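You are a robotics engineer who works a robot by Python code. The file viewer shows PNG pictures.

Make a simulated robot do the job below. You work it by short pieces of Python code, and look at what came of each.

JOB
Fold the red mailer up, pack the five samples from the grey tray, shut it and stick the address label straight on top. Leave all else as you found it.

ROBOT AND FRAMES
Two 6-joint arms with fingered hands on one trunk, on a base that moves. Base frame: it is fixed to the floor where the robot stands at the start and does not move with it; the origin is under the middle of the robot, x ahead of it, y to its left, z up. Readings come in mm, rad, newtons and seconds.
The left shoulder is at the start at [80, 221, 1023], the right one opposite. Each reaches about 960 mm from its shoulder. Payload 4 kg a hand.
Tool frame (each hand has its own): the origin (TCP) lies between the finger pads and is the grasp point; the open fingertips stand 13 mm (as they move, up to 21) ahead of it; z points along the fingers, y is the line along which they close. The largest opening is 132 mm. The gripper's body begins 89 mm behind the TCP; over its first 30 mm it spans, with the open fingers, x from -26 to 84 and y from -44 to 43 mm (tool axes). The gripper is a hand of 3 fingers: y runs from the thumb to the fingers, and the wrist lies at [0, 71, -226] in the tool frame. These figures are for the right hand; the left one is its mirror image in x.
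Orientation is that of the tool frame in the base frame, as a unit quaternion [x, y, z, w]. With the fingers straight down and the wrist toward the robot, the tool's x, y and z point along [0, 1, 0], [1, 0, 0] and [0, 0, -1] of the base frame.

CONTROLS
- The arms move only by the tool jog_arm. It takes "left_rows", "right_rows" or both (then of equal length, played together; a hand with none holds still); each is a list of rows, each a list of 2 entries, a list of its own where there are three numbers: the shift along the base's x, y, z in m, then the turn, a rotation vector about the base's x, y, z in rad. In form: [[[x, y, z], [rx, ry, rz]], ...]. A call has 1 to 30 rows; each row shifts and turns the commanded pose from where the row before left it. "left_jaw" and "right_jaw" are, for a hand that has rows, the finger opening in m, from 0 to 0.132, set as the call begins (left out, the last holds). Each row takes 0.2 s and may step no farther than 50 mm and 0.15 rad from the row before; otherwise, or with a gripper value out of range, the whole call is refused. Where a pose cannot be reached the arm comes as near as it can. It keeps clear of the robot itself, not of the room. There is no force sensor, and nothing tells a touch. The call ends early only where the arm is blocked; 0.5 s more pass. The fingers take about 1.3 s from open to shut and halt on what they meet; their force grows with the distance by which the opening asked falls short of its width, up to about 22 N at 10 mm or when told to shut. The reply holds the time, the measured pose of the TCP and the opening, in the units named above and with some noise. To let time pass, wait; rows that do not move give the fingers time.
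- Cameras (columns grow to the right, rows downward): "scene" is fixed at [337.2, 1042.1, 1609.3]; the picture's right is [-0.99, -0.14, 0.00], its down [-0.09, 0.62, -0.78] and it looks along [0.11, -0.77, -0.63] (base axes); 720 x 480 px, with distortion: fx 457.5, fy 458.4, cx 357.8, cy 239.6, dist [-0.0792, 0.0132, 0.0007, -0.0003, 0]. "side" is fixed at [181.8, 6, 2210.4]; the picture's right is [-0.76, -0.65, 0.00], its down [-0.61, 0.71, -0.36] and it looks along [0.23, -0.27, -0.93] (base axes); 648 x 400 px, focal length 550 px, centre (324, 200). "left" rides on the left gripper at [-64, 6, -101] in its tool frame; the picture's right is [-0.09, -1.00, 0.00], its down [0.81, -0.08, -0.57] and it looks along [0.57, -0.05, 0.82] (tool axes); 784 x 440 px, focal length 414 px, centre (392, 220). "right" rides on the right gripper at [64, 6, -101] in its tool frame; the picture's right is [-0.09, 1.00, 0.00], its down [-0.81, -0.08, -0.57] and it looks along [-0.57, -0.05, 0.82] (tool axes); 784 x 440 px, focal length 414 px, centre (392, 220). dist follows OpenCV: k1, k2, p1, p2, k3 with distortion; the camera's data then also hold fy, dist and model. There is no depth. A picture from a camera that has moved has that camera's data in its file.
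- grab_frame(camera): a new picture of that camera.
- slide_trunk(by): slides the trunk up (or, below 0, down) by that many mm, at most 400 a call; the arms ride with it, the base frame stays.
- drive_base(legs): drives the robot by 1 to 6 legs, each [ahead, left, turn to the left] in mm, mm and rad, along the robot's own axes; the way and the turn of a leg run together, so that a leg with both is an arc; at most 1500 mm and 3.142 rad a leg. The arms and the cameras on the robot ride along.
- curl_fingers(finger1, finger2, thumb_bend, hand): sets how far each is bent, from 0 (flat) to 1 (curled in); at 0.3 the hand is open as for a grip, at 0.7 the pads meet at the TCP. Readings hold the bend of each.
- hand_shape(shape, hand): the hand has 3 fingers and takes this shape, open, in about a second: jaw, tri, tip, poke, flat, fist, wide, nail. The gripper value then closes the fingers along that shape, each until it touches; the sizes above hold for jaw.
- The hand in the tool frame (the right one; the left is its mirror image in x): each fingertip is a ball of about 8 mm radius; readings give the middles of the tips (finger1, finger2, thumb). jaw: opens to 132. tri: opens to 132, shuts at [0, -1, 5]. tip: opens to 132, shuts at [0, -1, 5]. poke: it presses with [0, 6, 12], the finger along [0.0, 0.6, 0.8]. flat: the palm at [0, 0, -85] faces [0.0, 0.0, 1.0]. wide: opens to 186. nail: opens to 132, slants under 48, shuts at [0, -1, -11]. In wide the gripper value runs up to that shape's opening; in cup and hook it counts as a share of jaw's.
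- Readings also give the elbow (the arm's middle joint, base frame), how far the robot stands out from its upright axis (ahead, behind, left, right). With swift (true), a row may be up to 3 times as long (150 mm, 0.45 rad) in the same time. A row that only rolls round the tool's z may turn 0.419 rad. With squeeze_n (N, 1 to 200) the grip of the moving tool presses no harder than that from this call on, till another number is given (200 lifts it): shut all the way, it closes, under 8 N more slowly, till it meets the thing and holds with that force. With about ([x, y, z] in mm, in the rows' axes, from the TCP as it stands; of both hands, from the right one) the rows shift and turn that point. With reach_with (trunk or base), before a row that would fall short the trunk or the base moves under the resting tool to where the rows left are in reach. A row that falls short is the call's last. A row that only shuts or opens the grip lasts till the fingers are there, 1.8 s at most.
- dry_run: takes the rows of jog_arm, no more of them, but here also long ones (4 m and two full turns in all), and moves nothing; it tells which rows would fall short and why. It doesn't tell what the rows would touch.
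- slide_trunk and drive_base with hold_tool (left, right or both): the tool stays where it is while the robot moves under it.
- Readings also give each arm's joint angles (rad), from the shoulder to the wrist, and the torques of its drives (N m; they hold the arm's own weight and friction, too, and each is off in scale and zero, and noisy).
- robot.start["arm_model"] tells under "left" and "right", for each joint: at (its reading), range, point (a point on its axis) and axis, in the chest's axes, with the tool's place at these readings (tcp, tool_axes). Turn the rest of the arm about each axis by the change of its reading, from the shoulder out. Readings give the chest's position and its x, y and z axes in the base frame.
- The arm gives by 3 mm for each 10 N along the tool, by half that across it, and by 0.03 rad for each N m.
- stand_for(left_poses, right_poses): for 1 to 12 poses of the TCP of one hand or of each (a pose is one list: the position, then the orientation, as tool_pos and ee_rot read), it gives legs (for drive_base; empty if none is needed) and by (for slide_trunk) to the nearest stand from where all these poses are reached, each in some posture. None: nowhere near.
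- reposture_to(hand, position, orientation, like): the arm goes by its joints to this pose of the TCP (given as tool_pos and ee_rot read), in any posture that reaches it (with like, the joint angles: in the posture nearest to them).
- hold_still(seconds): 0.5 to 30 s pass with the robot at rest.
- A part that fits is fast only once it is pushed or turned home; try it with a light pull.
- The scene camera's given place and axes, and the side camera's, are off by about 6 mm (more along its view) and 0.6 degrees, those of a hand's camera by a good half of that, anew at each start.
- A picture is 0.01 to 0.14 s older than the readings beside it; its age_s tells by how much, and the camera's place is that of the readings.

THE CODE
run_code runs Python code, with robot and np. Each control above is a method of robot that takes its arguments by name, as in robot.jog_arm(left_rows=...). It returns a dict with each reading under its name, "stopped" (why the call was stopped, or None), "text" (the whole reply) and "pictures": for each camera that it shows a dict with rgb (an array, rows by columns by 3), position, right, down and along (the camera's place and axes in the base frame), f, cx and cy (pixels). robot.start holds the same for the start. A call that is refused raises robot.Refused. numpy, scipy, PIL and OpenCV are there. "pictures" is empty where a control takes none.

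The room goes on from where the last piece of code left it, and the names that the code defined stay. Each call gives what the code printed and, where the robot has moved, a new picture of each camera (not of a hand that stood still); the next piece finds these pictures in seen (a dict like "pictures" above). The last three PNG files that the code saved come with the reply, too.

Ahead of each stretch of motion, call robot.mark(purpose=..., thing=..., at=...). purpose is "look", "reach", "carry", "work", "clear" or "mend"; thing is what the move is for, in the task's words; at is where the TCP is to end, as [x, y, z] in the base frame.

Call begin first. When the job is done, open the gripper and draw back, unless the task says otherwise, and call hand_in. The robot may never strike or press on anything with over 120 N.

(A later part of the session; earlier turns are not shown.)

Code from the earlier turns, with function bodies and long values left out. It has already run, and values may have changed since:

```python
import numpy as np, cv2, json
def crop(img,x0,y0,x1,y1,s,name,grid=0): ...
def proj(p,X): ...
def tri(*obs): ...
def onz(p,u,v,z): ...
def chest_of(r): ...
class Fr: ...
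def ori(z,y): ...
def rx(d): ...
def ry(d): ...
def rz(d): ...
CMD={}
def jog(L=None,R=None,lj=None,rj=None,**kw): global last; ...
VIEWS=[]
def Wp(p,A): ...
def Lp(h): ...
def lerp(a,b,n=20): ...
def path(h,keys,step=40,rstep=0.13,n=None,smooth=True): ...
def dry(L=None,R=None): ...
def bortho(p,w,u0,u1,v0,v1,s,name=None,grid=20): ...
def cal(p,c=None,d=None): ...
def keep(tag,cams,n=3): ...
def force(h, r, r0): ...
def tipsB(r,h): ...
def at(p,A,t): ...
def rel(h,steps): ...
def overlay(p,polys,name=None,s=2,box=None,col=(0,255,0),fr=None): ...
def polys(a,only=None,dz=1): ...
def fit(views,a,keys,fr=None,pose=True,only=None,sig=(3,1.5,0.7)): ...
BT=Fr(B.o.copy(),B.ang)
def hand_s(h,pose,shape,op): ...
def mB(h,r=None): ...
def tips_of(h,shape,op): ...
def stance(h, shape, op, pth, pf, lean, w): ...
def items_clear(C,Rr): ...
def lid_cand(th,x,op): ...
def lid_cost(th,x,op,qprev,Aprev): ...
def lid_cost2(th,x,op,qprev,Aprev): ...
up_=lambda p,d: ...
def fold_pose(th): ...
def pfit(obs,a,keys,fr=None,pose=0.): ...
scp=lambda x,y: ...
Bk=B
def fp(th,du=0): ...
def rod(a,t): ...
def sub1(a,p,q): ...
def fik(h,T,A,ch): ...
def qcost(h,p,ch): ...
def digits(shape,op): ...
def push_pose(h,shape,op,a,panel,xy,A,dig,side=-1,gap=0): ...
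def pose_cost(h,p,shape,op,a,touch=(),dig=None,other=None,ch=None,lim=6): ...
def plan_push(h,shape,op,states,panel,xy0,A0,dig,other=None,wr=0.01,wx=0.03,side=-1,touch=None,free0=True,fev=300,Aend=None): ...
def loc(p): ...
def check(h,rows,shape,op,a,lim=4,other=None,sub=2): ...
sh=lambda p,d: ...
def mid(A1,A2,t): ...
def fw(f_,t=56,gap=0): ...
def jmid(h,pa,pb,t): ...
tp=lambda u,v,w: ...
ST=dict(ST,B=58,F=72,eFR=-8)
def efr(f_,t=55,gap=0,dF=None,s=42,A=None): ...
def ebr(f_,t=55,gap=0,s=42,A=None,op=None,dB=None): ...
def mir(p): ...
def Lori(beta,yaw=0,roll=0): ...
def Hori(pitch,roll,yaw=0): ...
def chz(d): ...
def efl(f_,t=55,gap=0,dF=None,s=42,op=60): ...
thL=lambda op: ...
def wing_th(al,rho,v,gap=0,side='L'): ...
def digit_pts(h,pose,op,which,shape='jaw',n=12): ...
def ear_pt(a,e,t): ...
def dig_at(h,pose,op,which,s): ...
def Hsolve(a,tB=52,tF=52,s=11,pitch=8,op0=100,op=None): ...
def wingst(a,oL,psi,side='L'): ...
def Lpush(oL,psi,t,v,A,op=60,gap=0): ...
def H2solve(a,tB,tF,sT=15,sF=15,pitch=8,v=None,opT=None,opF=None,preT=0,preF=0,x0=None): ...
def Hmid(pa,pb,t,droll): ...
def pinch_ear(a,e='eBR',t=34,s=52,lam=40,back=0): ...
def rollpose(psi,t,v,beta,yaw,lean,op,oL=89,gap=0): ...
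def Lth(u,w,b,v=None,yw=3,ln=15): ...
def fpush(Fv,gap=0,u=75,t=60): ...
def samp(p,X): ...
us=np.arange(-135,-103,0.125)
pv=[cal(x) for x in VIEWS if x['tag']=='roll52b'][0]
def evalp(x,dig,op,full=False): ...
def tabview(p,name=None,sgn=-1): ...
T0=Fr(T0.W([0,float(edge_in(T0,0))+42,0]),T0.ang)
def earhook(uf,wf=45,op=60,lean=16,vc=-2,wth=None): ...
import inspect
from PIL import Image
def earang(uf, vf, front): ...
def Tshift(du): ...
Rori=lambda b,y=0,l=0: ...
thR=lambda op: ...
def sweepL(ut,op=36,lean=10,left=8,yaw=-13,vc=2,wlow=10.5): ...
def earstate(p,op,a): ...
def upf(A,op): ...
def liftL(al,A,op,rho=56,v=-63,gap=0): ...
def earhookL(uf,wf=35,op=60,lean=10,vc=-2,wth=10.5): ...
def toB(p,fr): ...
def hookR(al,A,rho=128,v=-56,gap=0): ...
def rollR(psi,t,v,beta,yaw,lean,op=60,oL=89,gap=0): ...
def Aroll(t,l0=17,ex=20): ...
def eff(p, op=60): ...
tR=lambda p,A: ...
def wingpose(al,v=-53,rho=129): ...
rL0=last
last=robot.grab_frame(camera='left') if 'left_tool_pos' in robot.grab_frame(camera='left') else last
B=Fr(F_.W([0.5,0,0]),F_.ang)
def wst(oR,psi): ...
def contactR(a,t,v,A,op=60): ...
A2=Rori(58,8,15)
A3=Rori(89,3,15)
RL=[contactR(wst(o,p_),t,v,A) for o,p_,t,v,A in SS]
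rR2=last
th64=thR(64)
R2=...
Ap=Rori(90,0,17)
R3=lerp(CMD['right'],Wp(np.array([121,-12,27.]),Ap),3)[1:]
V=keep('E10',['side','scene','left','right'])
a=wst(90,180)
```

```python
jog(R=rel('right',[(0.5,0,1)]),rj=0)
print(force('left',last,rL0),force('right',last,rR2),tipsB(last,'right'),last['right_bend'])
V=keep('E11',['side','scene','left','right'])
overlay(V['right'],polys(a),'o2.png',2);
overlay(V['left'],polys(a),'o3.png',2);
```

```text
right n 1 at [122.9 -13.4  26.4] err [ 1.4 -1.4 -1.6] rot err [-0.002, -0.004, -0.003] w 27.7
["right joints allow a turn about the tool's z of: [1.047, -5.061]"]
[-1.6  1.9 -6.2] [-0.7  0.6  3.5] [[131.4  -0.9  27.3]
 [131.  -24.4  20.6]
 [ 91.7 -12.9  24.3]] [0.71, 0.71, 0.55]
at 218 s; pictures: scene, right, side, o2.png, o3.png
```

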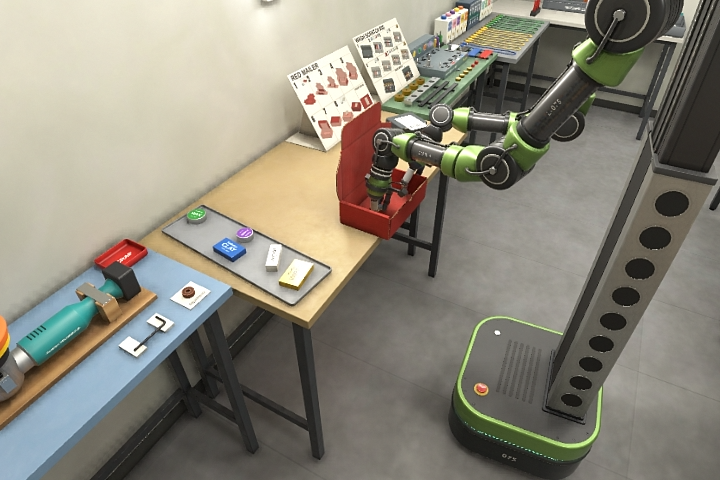

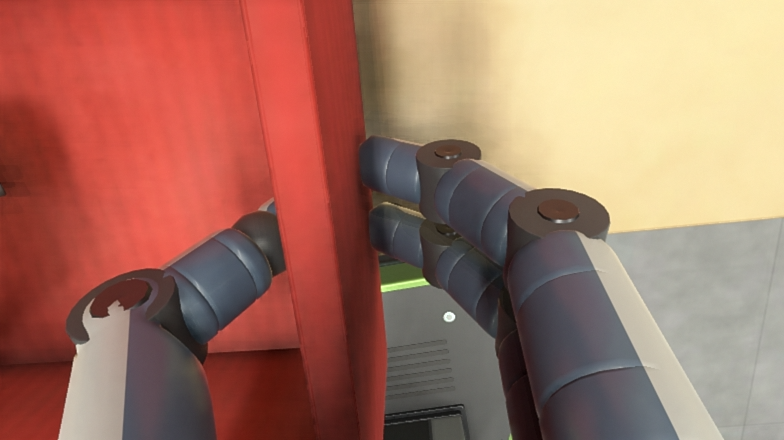

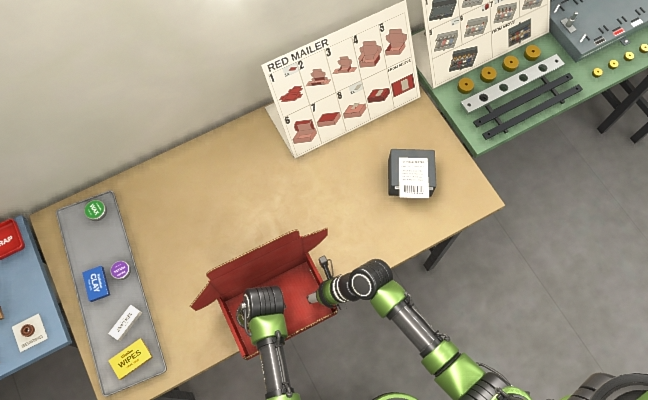

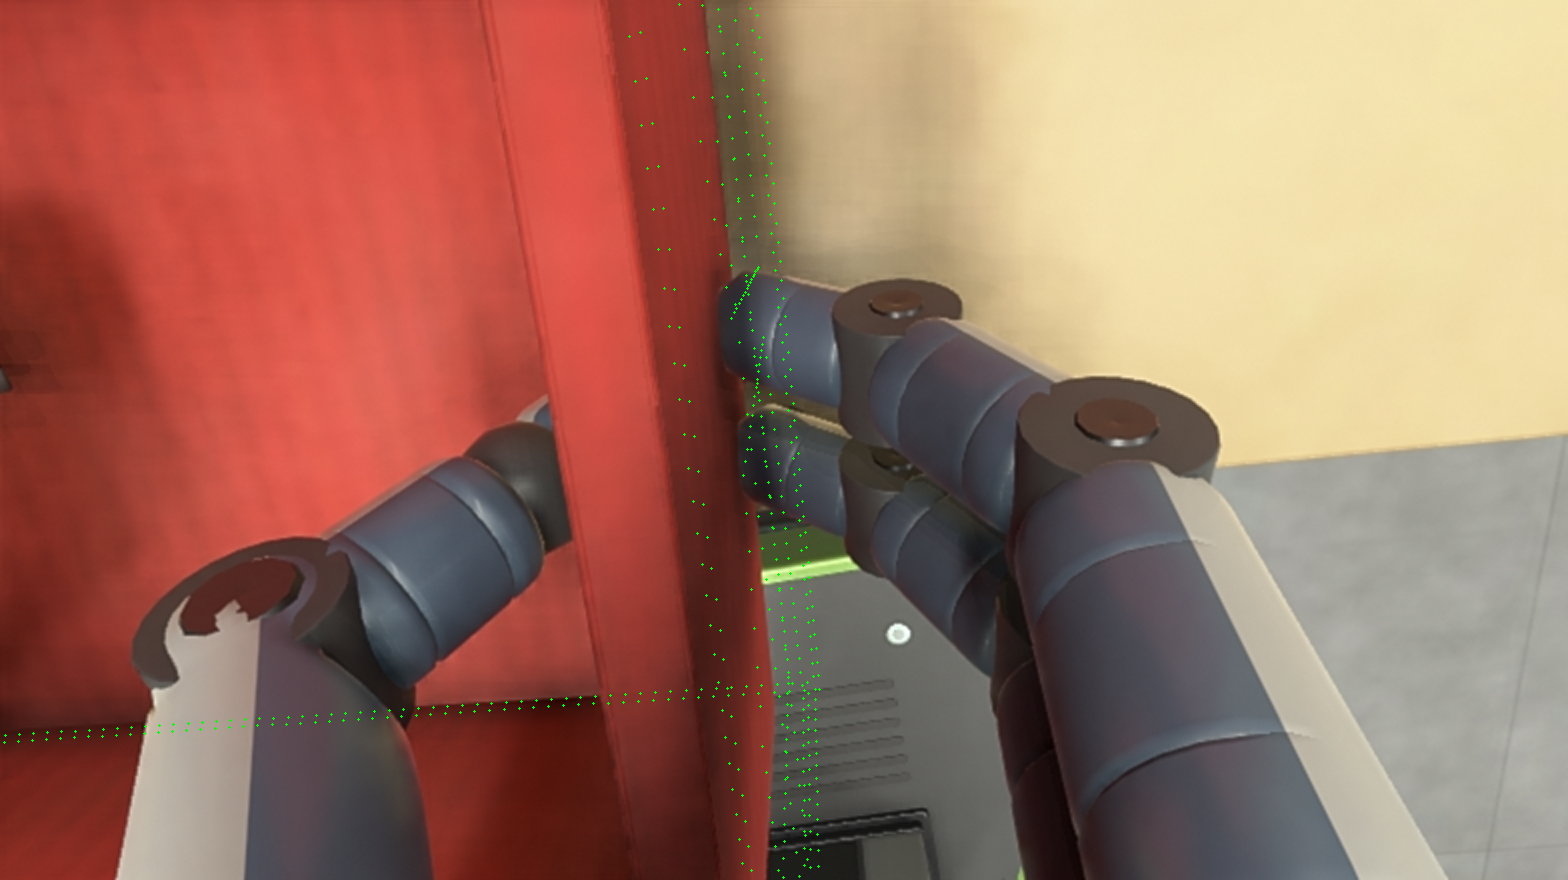

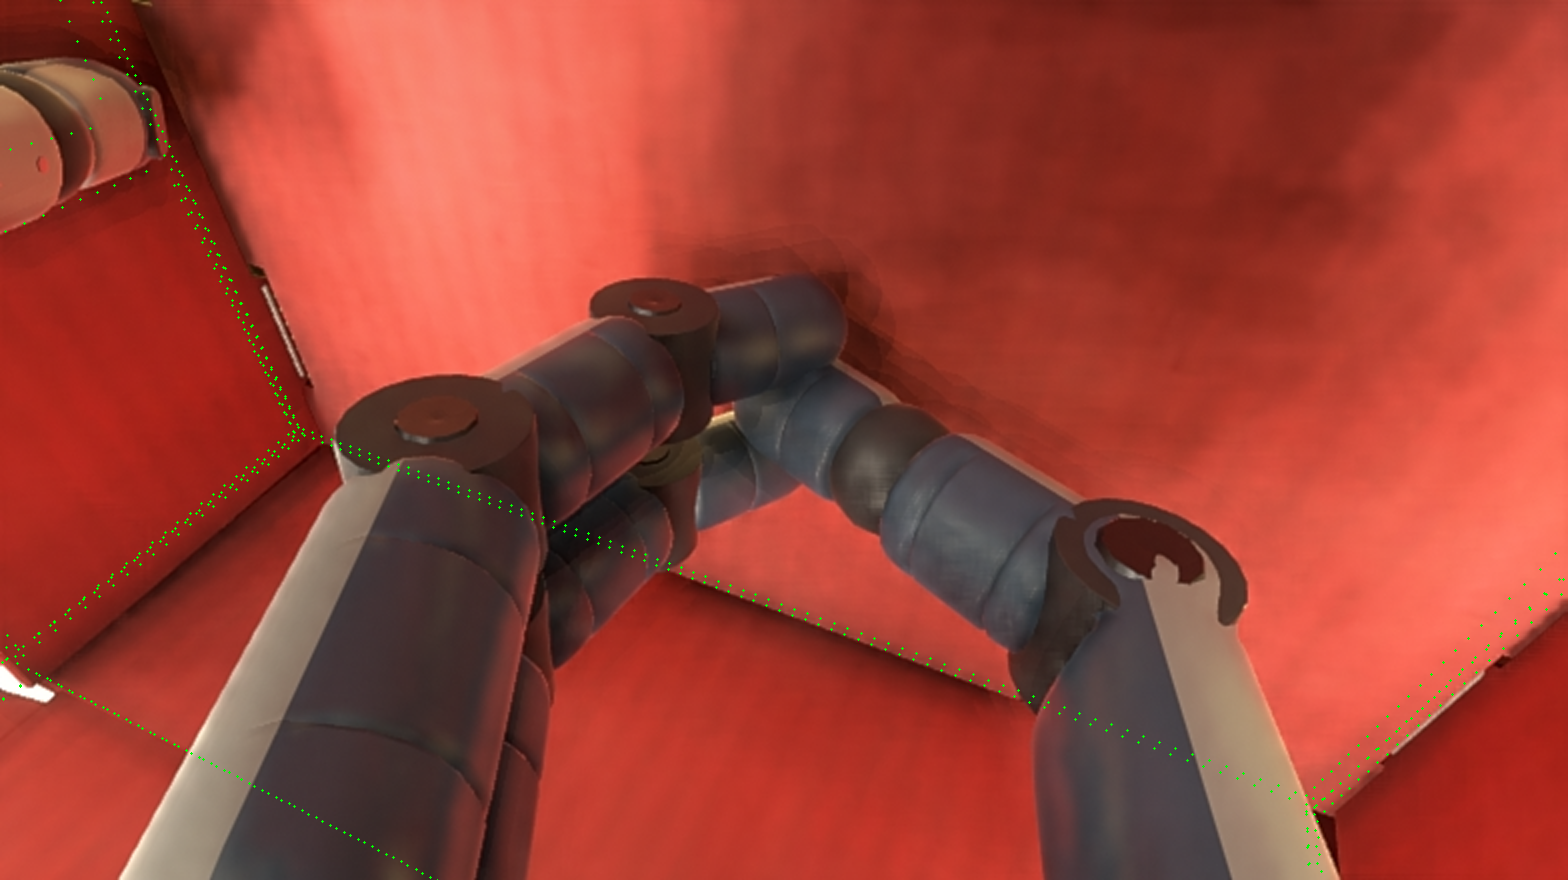

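```python
V=keep('E12',['side','scene','left','right'],5)
g=robot.grab_frame(camera='left'); print(g['text'])
print(last['text'])
a=wst(90,180)
F_,a_=fit([V['side'],V['scene']],a,['lid'],fr=Fr(B.W([-8,0,0]),B.ang),only=['lid','tuck','dR','dL'])
im=V['left']['rgb']
im=np.clip(im.astype(float)*1.3,0,255).astype(np.uint8)
crop(im,40,0,200,240,5,'c1.png'); crop(im,640,290,784,440,6,'c2.png')
overlay(V['side'],polys(a_),'o1.png',4,(190,180,420,380),fr=F_);
```

```text
taken
clock: 217.0
left_tool_pos: [441.0, -100.4, 816.7]
left_ee_rot: [0.959, -0.2, 0.028, 0.201]
left_gripper_width: 0.0
left_shape: jaw
left_bend: [0.73, 0.73, 0.73]
left_fingertips: [[-11.7, 1.0, 3.1], [12.1, 1.6, 4.3], [-0.1, -0.9, 1.2]]
left_joint angles: [-0.353, 0.344, 0.0, 1.126, -0.339, -1.428, -1.253]
left_joint torques: [0.37, 10.05, -0.37, 5.35, -0.45, 0.15, 0.13]
left_elbow: [148.3, 131.4, 1124.2]
right_tool_pos: [367.8, -221.6, 826.8]
right_ee_rot: [0.971, -0.19, 0.144, 0.03]
right_gripper_width: 27.7
right_shape: jaw
right_bend: [0.71, 0.71, 0.55]
right_fingertips: [[12.2, 8.5, 2.8], [-12.2, 8.1, 2.4], [-0.2, -31.2, 2.0]]
right_joint angles: [-0.119, 0.035, 0.0, 1.513, 0.672, -1.183, 1.538]
right_joint torques: [-1.29, 9.59, -0.6, 8.58, 1.14, -0.1, -0.39]
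right_elbow: [-58.2, -205.5, 1087.0]
right joints allow a turn about the tool's z of: [1.047, -5.061]
trunk travel left (down, up): [-716.0, 124.0]
robot x, y, heading: [-122.2, 38.9, -0.286]
stands out: [613.0, 290.0, 312.0, 302.0]
chest position: [-120.1, 36.3, 1462.6]
chest axes: [[0.9599, -0.2803, -0.0015], [0.2803, 0.9599, 0.0007], [0.0012, -0.0011, 1.0]]
fit [-2.   2.5] yaw -0.57 {'lid': np.float64(1.8)} -149.0
at 218 s; pictures: c1.png, c2.png, o1.png
```

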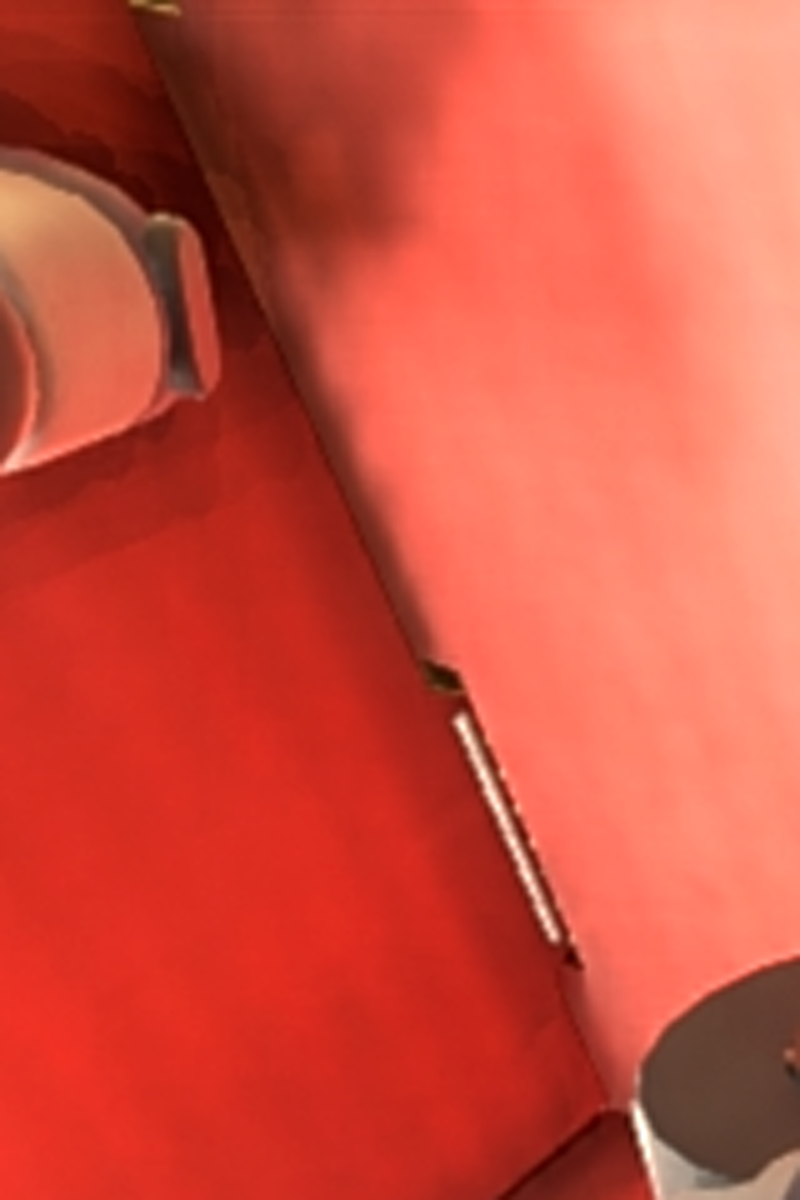

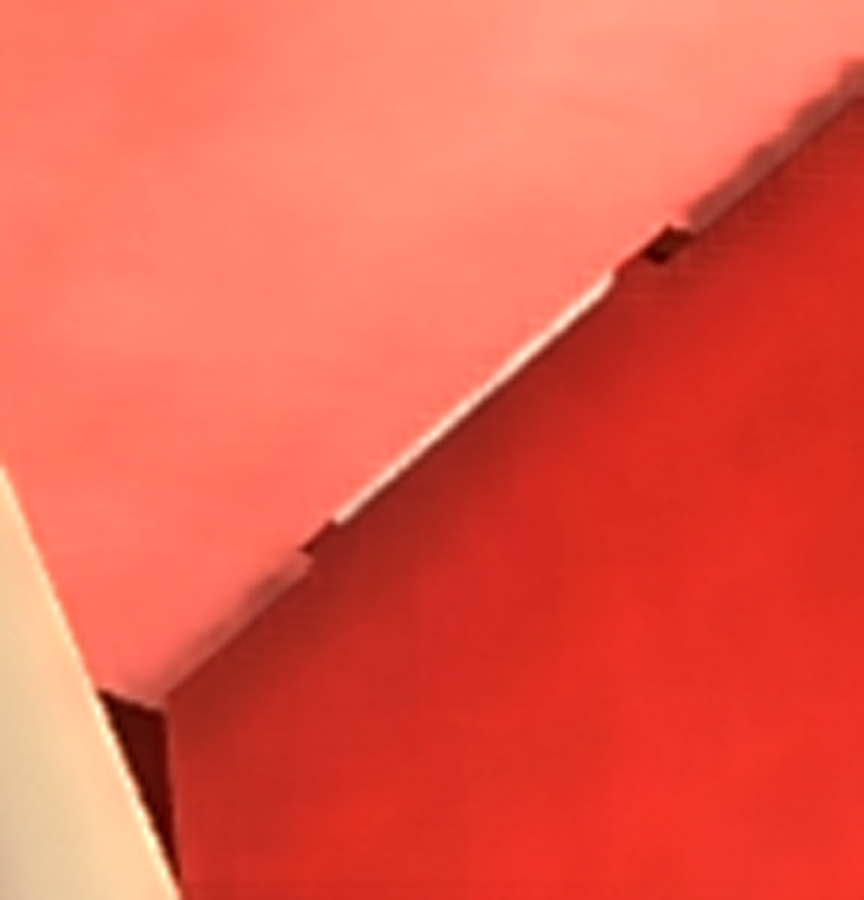

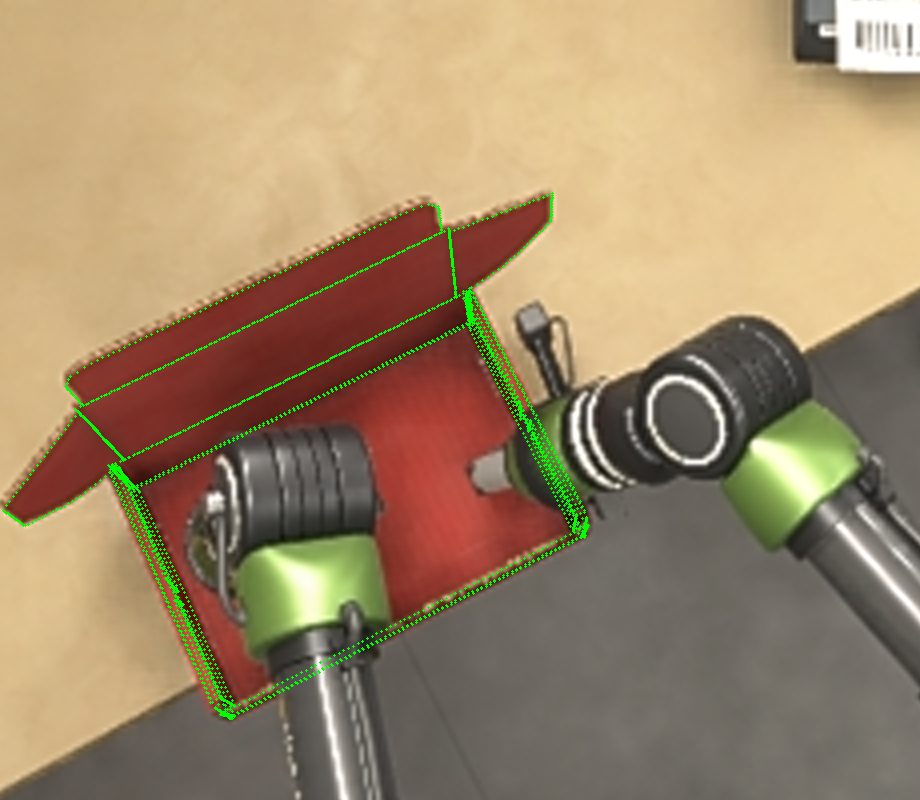

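```python
Bold=B; B=F_; ST.update(oR=90,sR=90,iR=90,eFR=90,eBR=90)
rR3=last; Vb=V
jog(R=rel('right',[(0,0,-3),(0,0,-4)]))
print(force('left',last,rL0),force('right',last,rR2),force('right',last,rR3),tipsB(last,'right'),last['right_bend'])
V=keep('E13',['left','right'],5)
im=np.hstack([np.clip(x['left']['rgb'][100:230,90:190].astype(float)*1.3,0,255).astype(np.uint8) for x in (Vb,V)])
crop(im,0,0,200,130,7,'c1.png')
```

```text
right n 2 at [132.6 -13.3  25.3] err [ 0.9 -0.1  4.3] rot err [0.004, -0.001, -0.001] w 11.0
["right joints allow a turn about the tool's z of: [1.047, -5.061]"]
[ 1.6 -1.1 -4.8] [-6.2  6.3 -9.5] [ -5.5   5.7 -13. ] [[128.6  -0.5  25. ]
 [129.5 -22.5  17.6]
 [109.5 -12.9  23.3]] [0.74, 0.74, 0.59]
at 219 s; pictures: scene, side, c1.png
```

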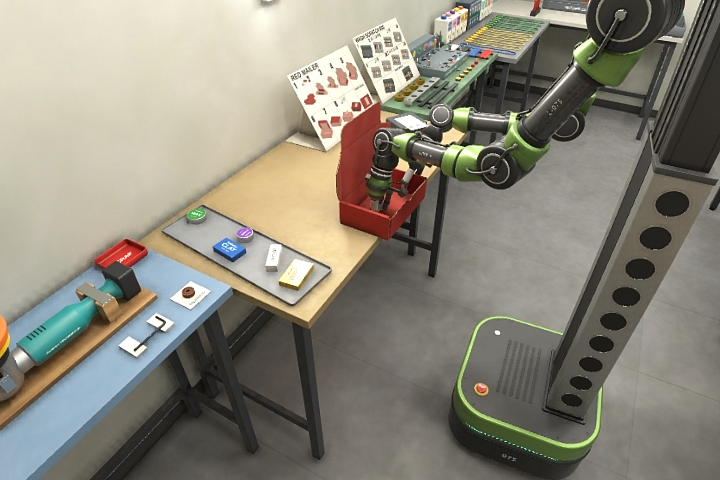

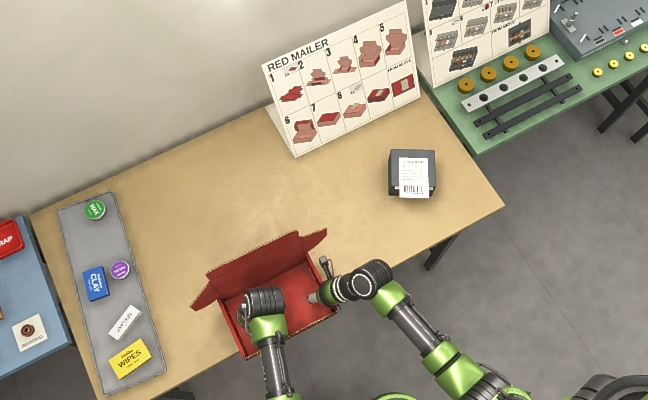

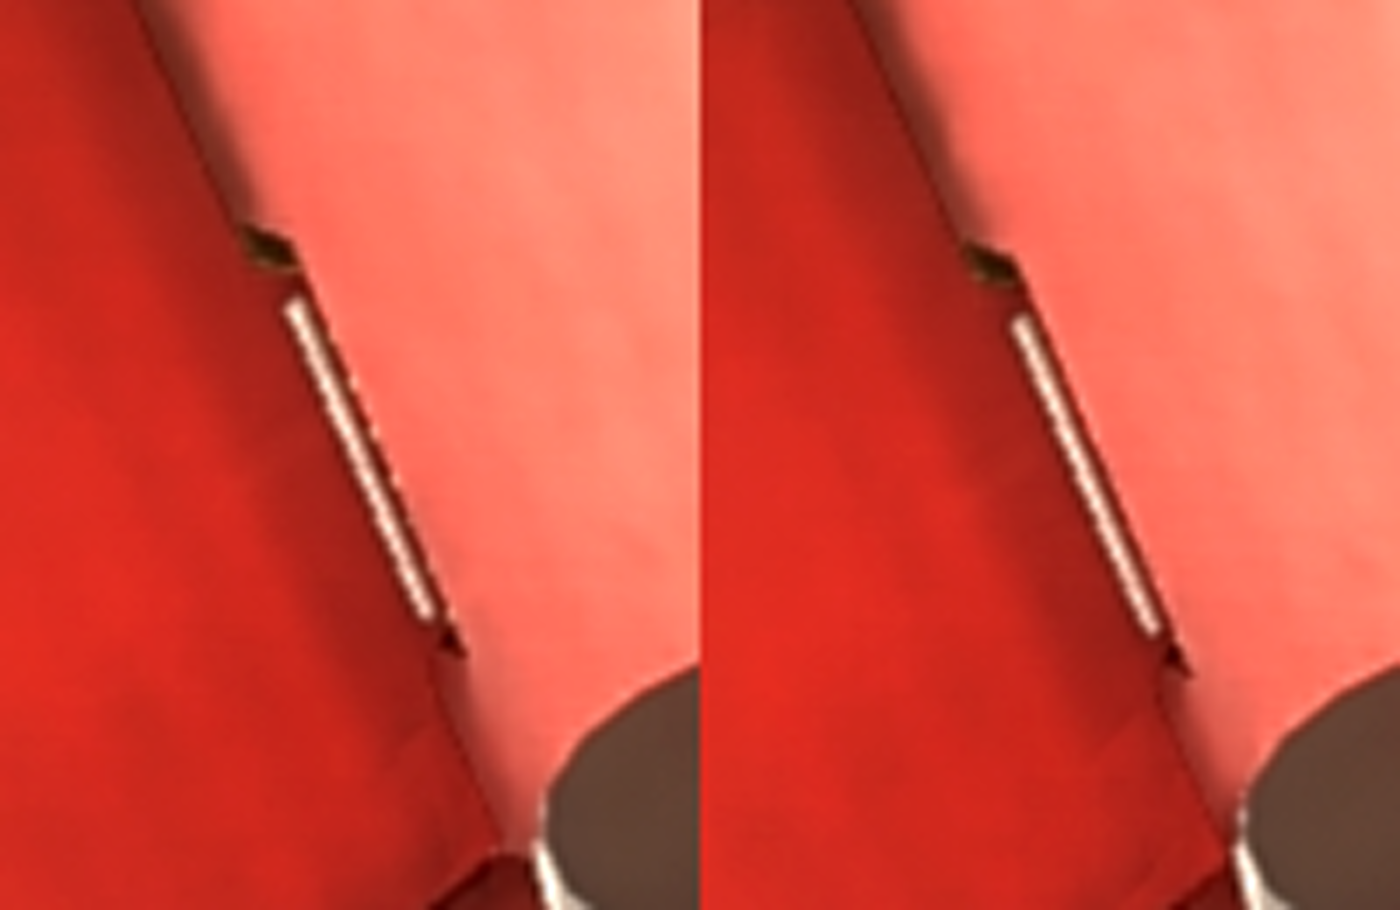

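```python
print(list(VIEWS.keys())[-30:])
pv=VIEWS['E1']['right'] if 'right' in VIEWS['E1'] else None
Bk=B; B=T0
bortho(cal(pv),2.2,268,292,-70,-10,20,'c1.png',grid=0)
us=np.arange(272,290,0.25)
for v in (-44,-40,-12):
    prof=samp(cal(pv),B.W(np.c_[us,np.full(len(us),v),np.full(len(us),2.2)])); print(v,[(float(u),int(g)) for u,g in zip(us,prof[:,1]) if 276<u<287][::2])
B=Bk
```

```text
Traceback (most recent call last):
  File "code173", line 1, in <module>
    print(list(VIEWS.keys())[-30:])
               ^^^^^^^^^^
AttributeError: 'list' object has no attribute 'keys'
at 219 s; pictures: none, as the robot has not moved
```

```python
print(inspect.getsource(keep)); print(type(VIEWS[-1]),len(VIEWS), VIEWS[-1].keys() if isinstance(VIEWS[-1],dict) else None)
pv=[p for p in VIEWS if p.get('tag')=='E1' and p['cam']=='right'][0]
Bk=B; B=T0
bortho(cal(pv),2.2,268,292,-70,-10,16,'c1.png',grid=0)
us=np.arange(272,290,0.25)
for v in (-44,-12):
    prof=samp(cal(pv),B.W(np.c_[us,np.full(len(us),v),np.full(len(us),2.2)])); print(v,[(float(u),int(g)) for u,g in zip(us,prof[:,1]) if 276<u<287])
B=Bk
```

```text
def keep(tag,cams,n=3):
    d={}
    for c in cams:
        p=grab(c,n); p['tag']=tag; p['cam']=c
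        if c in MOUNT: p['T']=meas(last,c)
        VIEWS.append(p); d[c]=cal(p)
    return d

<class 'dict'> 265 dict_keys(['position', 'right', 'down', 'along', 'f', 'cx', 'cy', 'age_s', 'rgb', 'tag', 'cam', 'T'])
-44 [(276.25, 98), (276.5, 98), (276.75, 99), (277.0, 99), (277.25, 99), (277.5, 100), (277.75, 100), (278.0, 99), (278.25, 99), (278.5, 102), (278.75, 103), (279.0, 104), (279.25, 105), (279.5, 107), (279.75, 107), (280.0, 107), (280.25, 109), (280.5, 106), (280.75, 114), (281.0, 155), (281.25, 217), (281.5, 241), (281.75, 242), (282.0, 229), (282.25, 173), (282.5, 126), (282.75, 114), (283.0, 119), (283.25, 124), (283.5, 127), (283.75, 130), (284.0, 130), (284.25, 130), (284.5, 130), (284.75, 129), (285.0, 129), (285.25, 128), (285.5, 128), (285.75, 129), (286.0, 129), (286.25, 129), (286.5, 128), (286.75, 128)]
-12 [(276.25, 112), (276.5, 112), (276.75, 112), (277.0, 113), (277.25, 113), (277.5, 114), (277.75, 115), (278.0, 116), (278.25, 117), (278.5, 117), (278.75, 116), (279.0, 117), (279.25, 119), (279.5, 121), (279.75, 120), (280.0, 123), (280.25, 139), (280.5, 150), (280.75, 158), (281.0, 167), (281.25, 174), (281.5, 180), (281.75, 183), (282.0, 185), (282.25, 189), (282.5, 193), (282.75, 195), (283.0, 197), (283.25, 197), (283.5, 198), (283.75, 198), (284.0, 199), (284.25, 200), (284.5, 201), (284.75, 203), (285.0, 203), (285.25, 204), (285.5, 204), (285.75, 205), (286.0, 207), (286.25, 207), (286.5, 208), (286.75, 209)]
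at 219 s; pictures: c1.png
```

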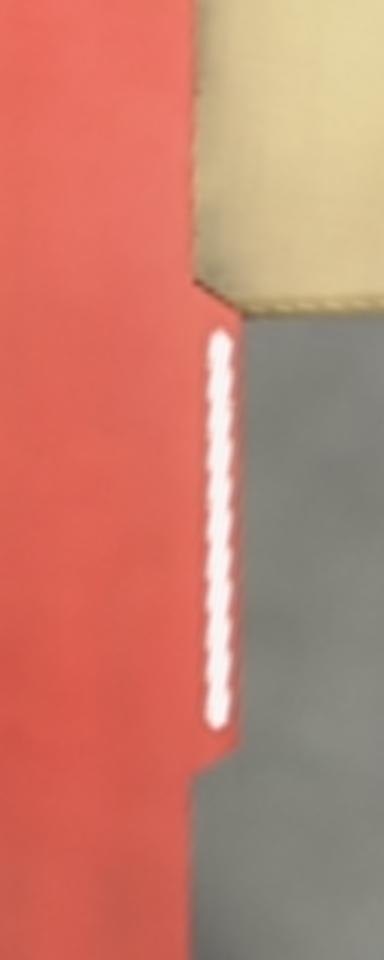

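```python
Vb=V
jog(R=rel('right',[(0,0,-4.5)]))
print(force('right',last,rR3),tipsB(last,'right'),last['right_bend'])
V=keep('E14',['left','right'],5)
im=np.hstack([np.clip(x['left']['rgb'][100:230,90:190].astype(float)*1.3,0,255).astype(np.uint8) for x in (Vb,V)])
crop(im,0,0,200,130,7,'c1.png'); Image.fromarray(V['right']['rgb']).save('c2.png')
```

```text
right n 1 at [134.4 -13.9  24.5] err [ 2.8 -0.7  8. ] rot err [0.008, 0.002, -0.002] w 11.7
["right joints allow a turn about the tool's z of: [1.047, -5.061]"]
[ -5.7   6.1 -19.6] [[131.6  -1.1  25. ]
 [131.1 -24.5  18.1]
 [111.3 -13.4  22.5]] [0.74, 0.74, 0.59]
at 220 s; pictures: scene, side, c1.png, c2.png
```

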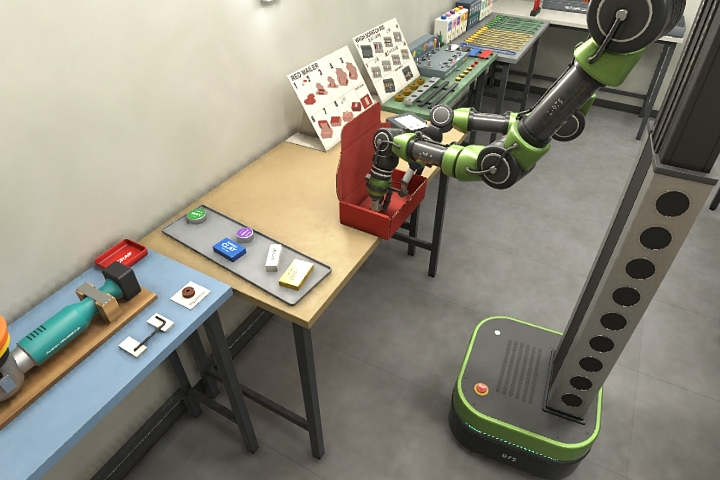

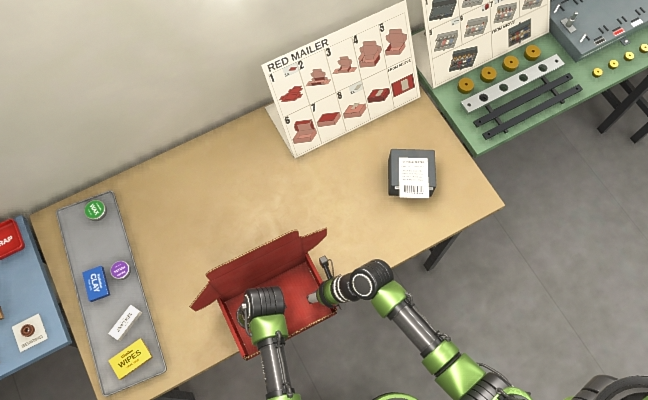

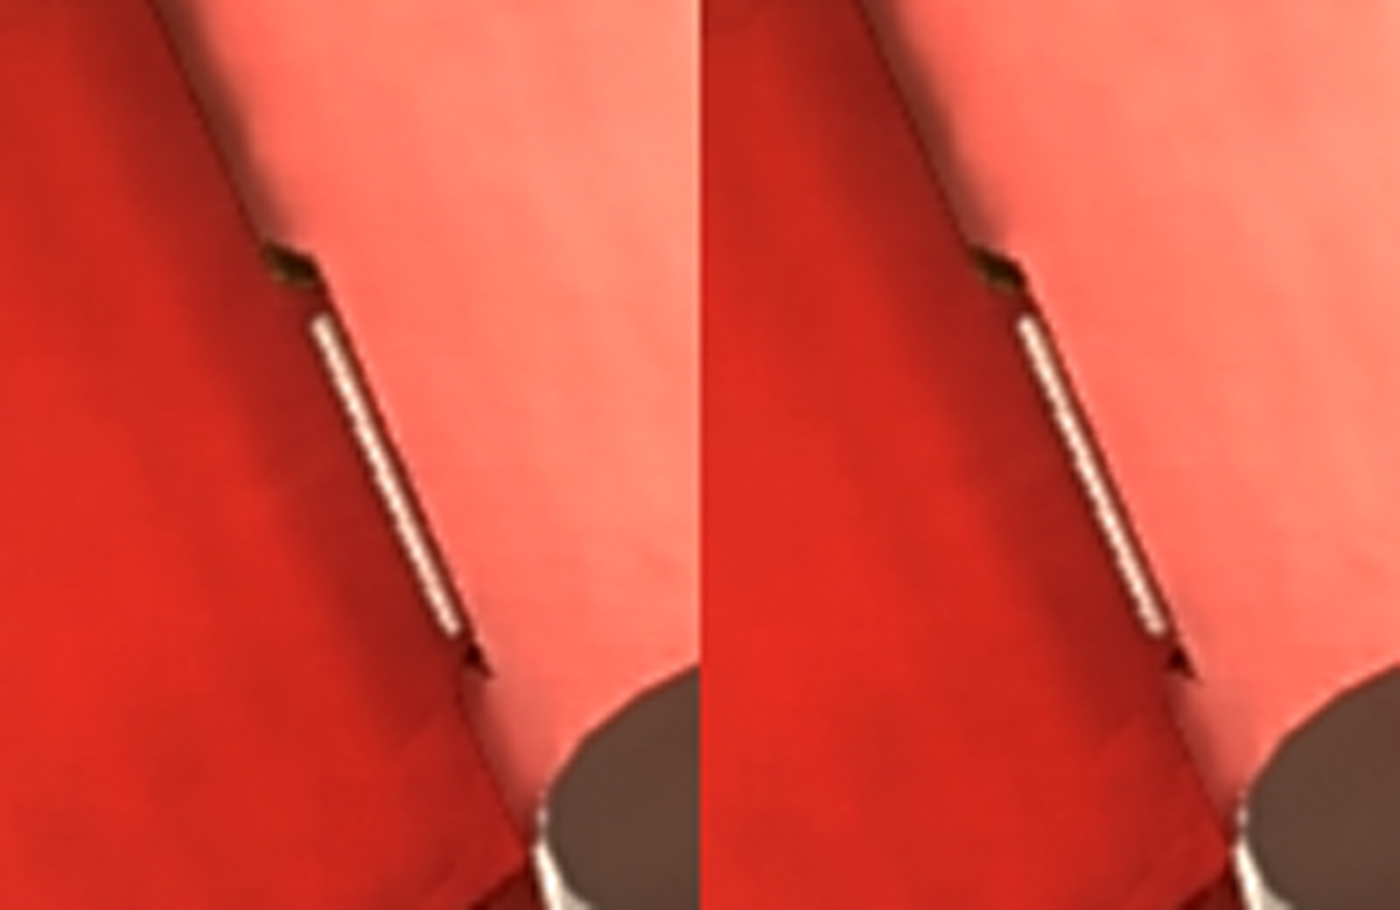

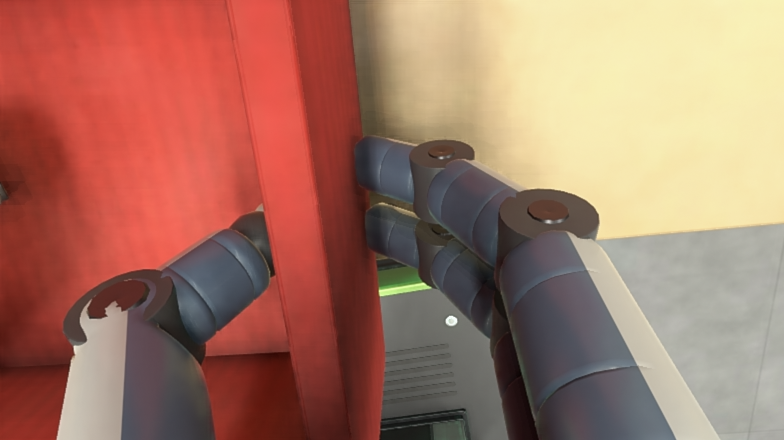

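```python
V=keep('S0',['side','scene'],8)
crop(V['side']['rgb'],50,185,175,400,6,'c1.png',grid=10)
crop(V['scene']['rgb'],160,195,340,310,8,'c2.png',grid=10)
print(BT.L(np.r_[last['robot x, y, heading'][:2],800]),BT.L(B.o),np.degrees(B.ang-BT.ang))
```

```text
[  -3.23 -745.62   -0.41] [ -22.91 -173.1     0.  ] -6.144245055057572
at 220 s; pictures: c1.png, c2.png
```

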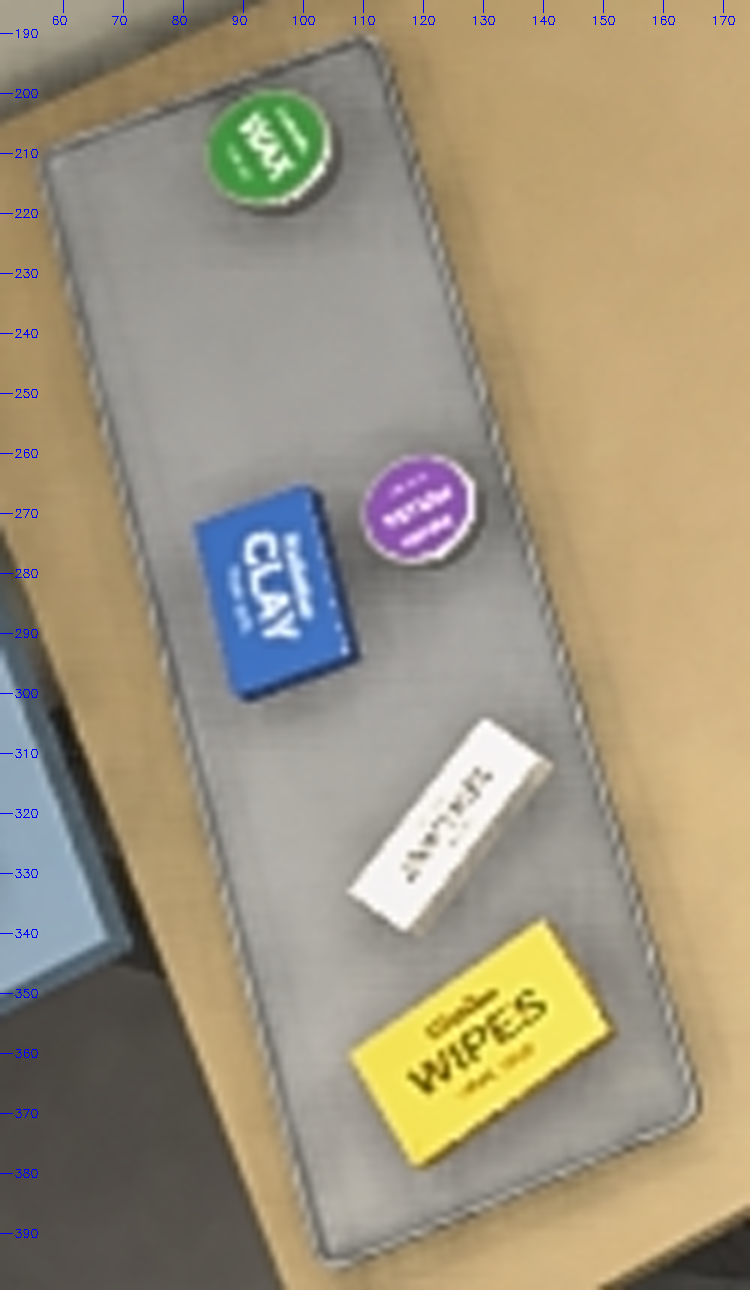

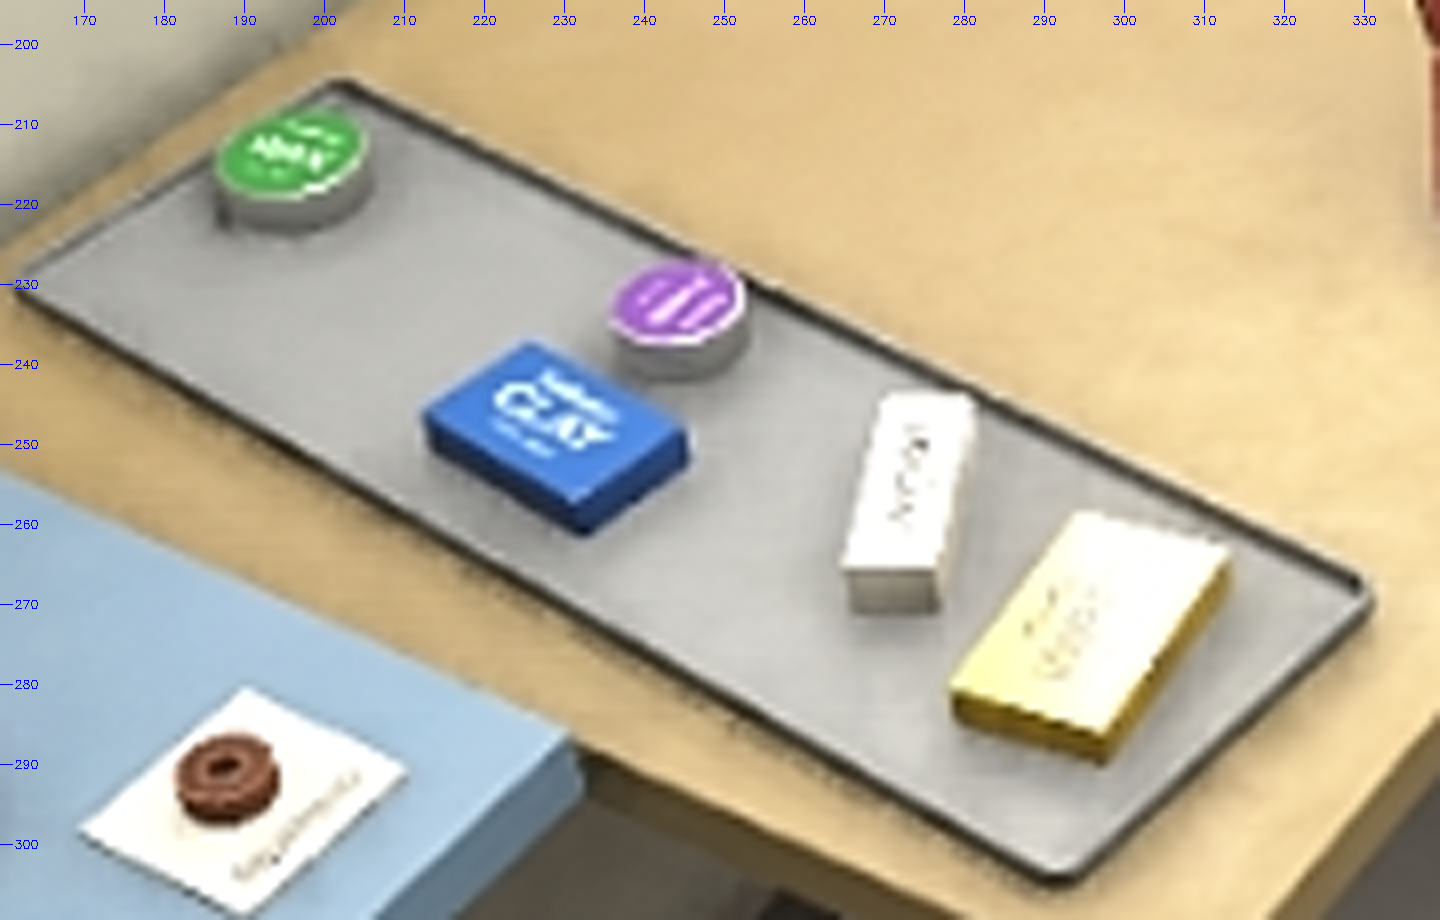

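```python
sd_=lambda X,Y:(V['side'],X/6+49.5,Y/6+184.5); sc_=lambda X,Y:(V['scene'],X/8+159.5,Y/8+194.5)
OB={'WAX':[((270,149),(292,153))],'POLISH':[((420,509),(679,303))],
'CLAY':[((193,524),(424,416)),((310,486),(531,342)),((353,656),(686,426)),((237,696),(580,503))],
'SEALANT':[((486,717),(884,393)),((543,757),(974,395)),((405,933),(937,567)),((347,892),(845,567))],
'WIPES':[((544,919),(1078,510)),((611,1026),(1230,546)),((416,1166),(1105,736)),((349,1055),(951,691))]}
IT={}
for k,o in OB.items():
    X=np.array([BT.L(tri(sd_(*a),sc_(*b))[0]) for a,b in o]); print(k,X.round(1).tolist(),[tri(sd_(*a),sc_(*b))[1][0] for a,b in o])
    IT[k]=dict(c=X.mean(0))
    if len(o)==4:
        e1=(X[1]-X[0]+X[2]-X[3])/2; e2=(X[3]-X[0]+X[2]-X[1])/2
        print('   c',X.mean(0).round(1),'short',np.linalg.norm(e1).round(1),np.degrees(np.arctan2(e1[1],e1[0])).round(1),'long',np.linalg.norm(e2).round(1),np.degrees(np.arctan2(e2[1],e2[0])).round(1))
def hgt(top,bot,z):
    P_=onz(*sc_(*top),z); hs=np.arange(5,45,.25); e=[np.linalg.norm(proj(V['scene'],P_-[0,0,h])[0]-sc_(*bot)[1:]) for h in hs]; return hs[np.argmin(e)]
print('h clay',hgt((580,503),(583,537),823),'seal',hgt((845,567),(851,612),830),hgt((937,567),(940,612),830),'wipes',hgt((1105,736),(1105,765),820),hgt((951,691),(953,721),820),'polish',hgt((672,347),(674,381),822),'wax',hgt((283,199),(287,233),822))
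for k,a,b in (('WAX',(206,152),(334,146)),('POLISH',(362,512),(478,506))): print(k,np.linalg.norm(onz(*sd_(*a),822)-onz(*sd_(*b),822)).round(1))
print('tray',[BT.L(tri(sd_(*a),sc_(*b))[0]).round() for a,b in (((42,158),(12,288)),((372,34),(340,78)),((702,1115),(1378,592)),((328,1270),(1058,882)))])
```

```text
WAX [[-300.6, 318.0, 23.5]] [0.2]
POLISH [[-315.6, 130.8, 23.1]] [0.4]
CLAY [[-400.4, 178.4, 20.1], [-352.0, 168.1, 19.7], [-367.9, 90.2, 20.4], [-415.6, 100.1, 20.7]] [1.5, 0.1, 0.2, 0.9]
   c [-384.   134.2   20.2] short 49.1 -11.9 long 79.6 -101.3
SEALANT [[-330.8, 33.9, 26.0], [-318.4, 5.9, 25.2], [-397.4, -28.8, 25.3], [-410.0, -1.4, 25.7]] [0.1, 0.0, 0.8, 1.3]
   c [-364.2    2.4   25.6] short 30.4 -65.7 long 86.5 -156.1
WIPES [[-348.8, -52.4, 18.9], [-344.5, -106.6, 19.7], [-435.1, -112.5, 17.9], [-438.9, -59.0, 19.1]] [0.1, 0.6, 0.9, 1.2]
   c [-391.8  -82.6   18.9] short 54.0 -85.8 long 90.6 -176.0
h clay 14.5 seal 19.25 19.25 wipes 12.25 12.75 polish 14.75 wax 15.0
WAX 57.1
POLISH 49.7
tray [array([-392.,  380.,    5.]), array([-240.,  350.,   10.]), array([-332., -154.,    7.]), array([-485., -126.,    7.])]
at 220 s; pictures: none, as the robot has not moved
```

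```python
ch=chest_of(last); base0=BT.L(np.r_[last['robot x, y, heading'][:2],800.4])
def Ay(yaw,lean=0,tilt=0): return rz(yaw)@rx(lean)@ry(-tilt)@ori([0,0,-1],[1,0,0])
def qat(h,p,bu,bv,dz):
    c=(ch[0]+BT.R@np.array([bu-base0[0],bv-base0[1],dz]),ch[1]); q,s,_=fik(h,BT.W(p[0]),BT.R@p[1],c); return q.round().astype(int).tolist()+(['SHORT%d'%s] if s else [])
picks={'WAX':([-300.6,318,19],Ay(-20,10)),'WAXup':([-290,280,120],Ay(-20,10)),'POL':([-315.6,131,19],Ay(-35,8)),'CLAY':([-384,134,18],Ay(-12,5)),'WIP':([-392,-82,18],Ay(94,0)),'WIPlong':([-392,-82,18],Ay(4,5)),'SEAL':([-364,2,20],Ay(114,0))}
for bu,bv,dz,v0 in ((-60,-430,0,20),(-60,-430,-50,20),(-60,-470,-80,20),(-60,-400,0,20)):
    print('==',bu,bv,dz,v0)
    pl={'back':([50,v0+44,17],Ay(0,10)),'front':([50,v0-28,17],Ay(0,6)),'over':([-110,v0-10,115],Ay(0,10)),'nat':([-30,v0-10,17],Ay(180,-10)),'overN':([-130,v0-20,115],Ay(150,-10))}
    for k,p in {**picks,**pl}.items(): print('  ',k,qat('left',(np.array(p[0],float),p[1]),bu,bv,dz))
```

```text
== -60 -430 0 20
   WAX [-3, 45, 21, -46, -54, -79, 'SHORT22']
   WAXup [-4, 32, 61, -37, -75, -98]
   POL [-1, 6, 82, -32, -61, -112]
   CLAY [5, 12, 74, -39, -72, -98]
   WIP [19, -3, 92, -12, -128, -19]
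   WIPlong [9, -18, 106, -40, -81, -89]
   SEAL [15, 8, 79, 7, -127, 11]
   back [-47, 31, 44, -33, -100, -38]
   front [-52, 23, 58, -29, -109, -39]
   over [-37, 4, 101, -42, -117, -65]
   nat [-29, -2, 90, 34, -63, 107]
   overN [-11, -3, 108, 43, -106, 79]
== -60 -430 -50 20
   WAX [-3, 45, 28, -42, -59, -85]
   WAXup [-4, 32, 69, -36, -81, -103]
   POL [-1, 5, 91, -30, -69, -117]
   CLAY [5, 11, 84, -37, -79, -103]
   WIP [19, -3, 101, -14, -136, -22]
   WIPlong [9, -19, 115, -39, -88, -94]
   SEAL [15, 8, 88, 8, -136, 13]
   back [-47, 28, 58, -34, -109, -44]
   front [-52, 21, 69, -31, -117, -44]
   over [-37, 5, 107, -45, -123, -72]
   nat [-29, -2, 99, 32, -70, 112]
   overN [-11, -1, 114, 45, -112, 85]
== -60 -470 -80 20
   WAX [-3, 52, 21, -42, -59, -85, 'SHORT15']
   WAXup [-4, 40, 60, -36, -80, -103]
   POL [-1, 12, 88, -30, -71, -119]
   CLAY [4, 18, 80, -37, -82, -104]
   WIP [17, 3, 99, -13, -141, -20]
   WIPlong [8, -13, 115, -40, -93, -98]
   SEAL [14, 14, 85, 10, -138, 15]
   back [-44, 33, 55, -36, -109, -48]
   front [-48, 25, 68, -33, -118, -49]
   over [-34, 11, 105, -47, -123, -77]
   nat [-26, 4, 97, 32, -75, 112]
   overN [-10, 6, 111, 46, -116, 88]
== -60 -400 0 20
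   WAX [-3, 42, 24, -45, -54, -80]
   WAXup [-5, 26, 70, -37, -78, -100]
   POL [-1, 1, 87, -32, -62, -113]
   CLAY [5, 7, 81, -38, -73, -99]
   WIP [21, -7, 97, -14, -127, -21]
   WIPlong [10, -23, 109, -40, -80, -89]
   SEAL [16, 4, 85, 6, -128, 10]
   back [-49, 27, 52, -32, -104, -38]
   front [-54, 19, 64, -28, -112, -38]
   over [-40, 0, 105, -42, -119, -63]
   nat [-32, -6, 94, 33, -62, 109]
   overN [-12, -7, 112, 43, -105, 80]
at 220 s; pictures: none, as the robot has not moved
```

```python
def fromBT(p): return (B.L(BT.W(p[0])),B.R.T@BT.R@p[1])
for bu,bv,dz,v0 in ((0,-385,0,10),(0,-385,25,10)):
    print('==',bu,bv,dz,v0)
    pl={'back':([70,v0+40,17],Ay(-6,10)),'front':([62,v0-32,17],Ay(-6,8)),'frontL':([-20,v0-25,17],Ay(-6,8)),'over':([-100,v0-10,115],Ay(-6,22))}
    pk={'WAX':([-300.6,318,20],Ay(-20,14)),'WAXup':([-300,230,110],Ay(-20,16)),'POL':picks['POL'],'CLAY':picks['CLAY'],'WIPlong':picks['WIPlong'],'SEAL-66':([-364,2,20],Ay(-66,0)),'SEAL24':([-364,2,20],Ay(24,5))}
    for k,p in {**pk,**pl}.items(): print('  ',k,qat('left',(np.array(p[0],float),p[1]),bu,bv,dz))
pL=Lp('left'); preW=fromBT((np.array([-303,-130,110.]),Ay(-20,16))); print(preW[0])
LX=path('left',[sh(pL,(0,-2,40)),(np.array([-45,-5,108.]),mid(pL[1],preW[1],.2)),(np.array([-140,-12,122.]),mid(pL[1],preW[1],.55)),preW],step=45)
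CR=hand_s('right',mB('right'),'jaw',12)
check('left',LX,'jaw',40,ST,lim=15,other=CR); dry(L=LX)
```

```text
== 0 -385 0 10
   WAX [3, 32, 43, -40, -53, -90]
   WAXup [4, 11, 89, -32, -71, -106]
   POL [8, -1, 89, -28, -58, -122]
   CLAY [14, 6, 81, -36, -68, -106]
   WIPlong [25, -22, 109, -38, -70, -102]
   SEAL-66 [25, -17, 105, 1, -49, 178]
   SEAL24 [13, -8, 97, -40, -93, -78]
   back [-49, 15, 69, -35, -105, -47]
   front [-55, 8, 80, -33, -112, -44]
   frontL [-47, -2, 90, -36, -109, -52]
   over [-40, -15, 117, -46, -106, -59]
== 0 -385 25 10
   WAX [3, 36, 32, -45, -47, -83]
   WAXup [4, 11, 85, -32, -68, -104]
   POL [8, 0, 84, -29, -54, -120]
   CLAY [14, 7, 76, -37, -65, -103]
   WIPlong [25, -21, 104, -39, -67, -99]
   SEAL-66 [25, -16, 100, 1, -45, 178]
   SEAL24 [13, -7, 93, -40, -90, -75]
   back [-49, 16, 63, -35, -101, -44]
   front [-55, 8, 74, -32, -108, -41]
   frontL [-47, -1, 85, -35, -105, -50]
   over [-40, -15, 113, -45, -103, -56]
[-283.09   12.88  110.  ]
0 [-6.  2. 56.] [-21  18  73 -20 -88 -74]    {'thd/base+': 13, 'thT/base+': 9, 'thT/table': 11}
1 [-26.  -2.  94.] [-20  16  82 -22 -94 -79]    {}
2 [-65.  -8. 114.] [-17  14  89 -25 -95 -84]    {}
3 [-109.  -11.  120.] [-13  12  93 -28 -92 -90]    {}
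4 [-153.  -12.  122.] [ -9  10  94 -29 -89 -95]    {}
5 [-197.   -7.  120.] [ -4  10  94 -31 -83 -99]    {}
6 [-240.    2.  116.] [   0   10   92  -31  -78 -103]    {}
7 [-283.   13.  110.] [   4   12   89  -32  -71 -106]    {}
dry: every row is in reach
at 220 s; pictures: scene, side
```

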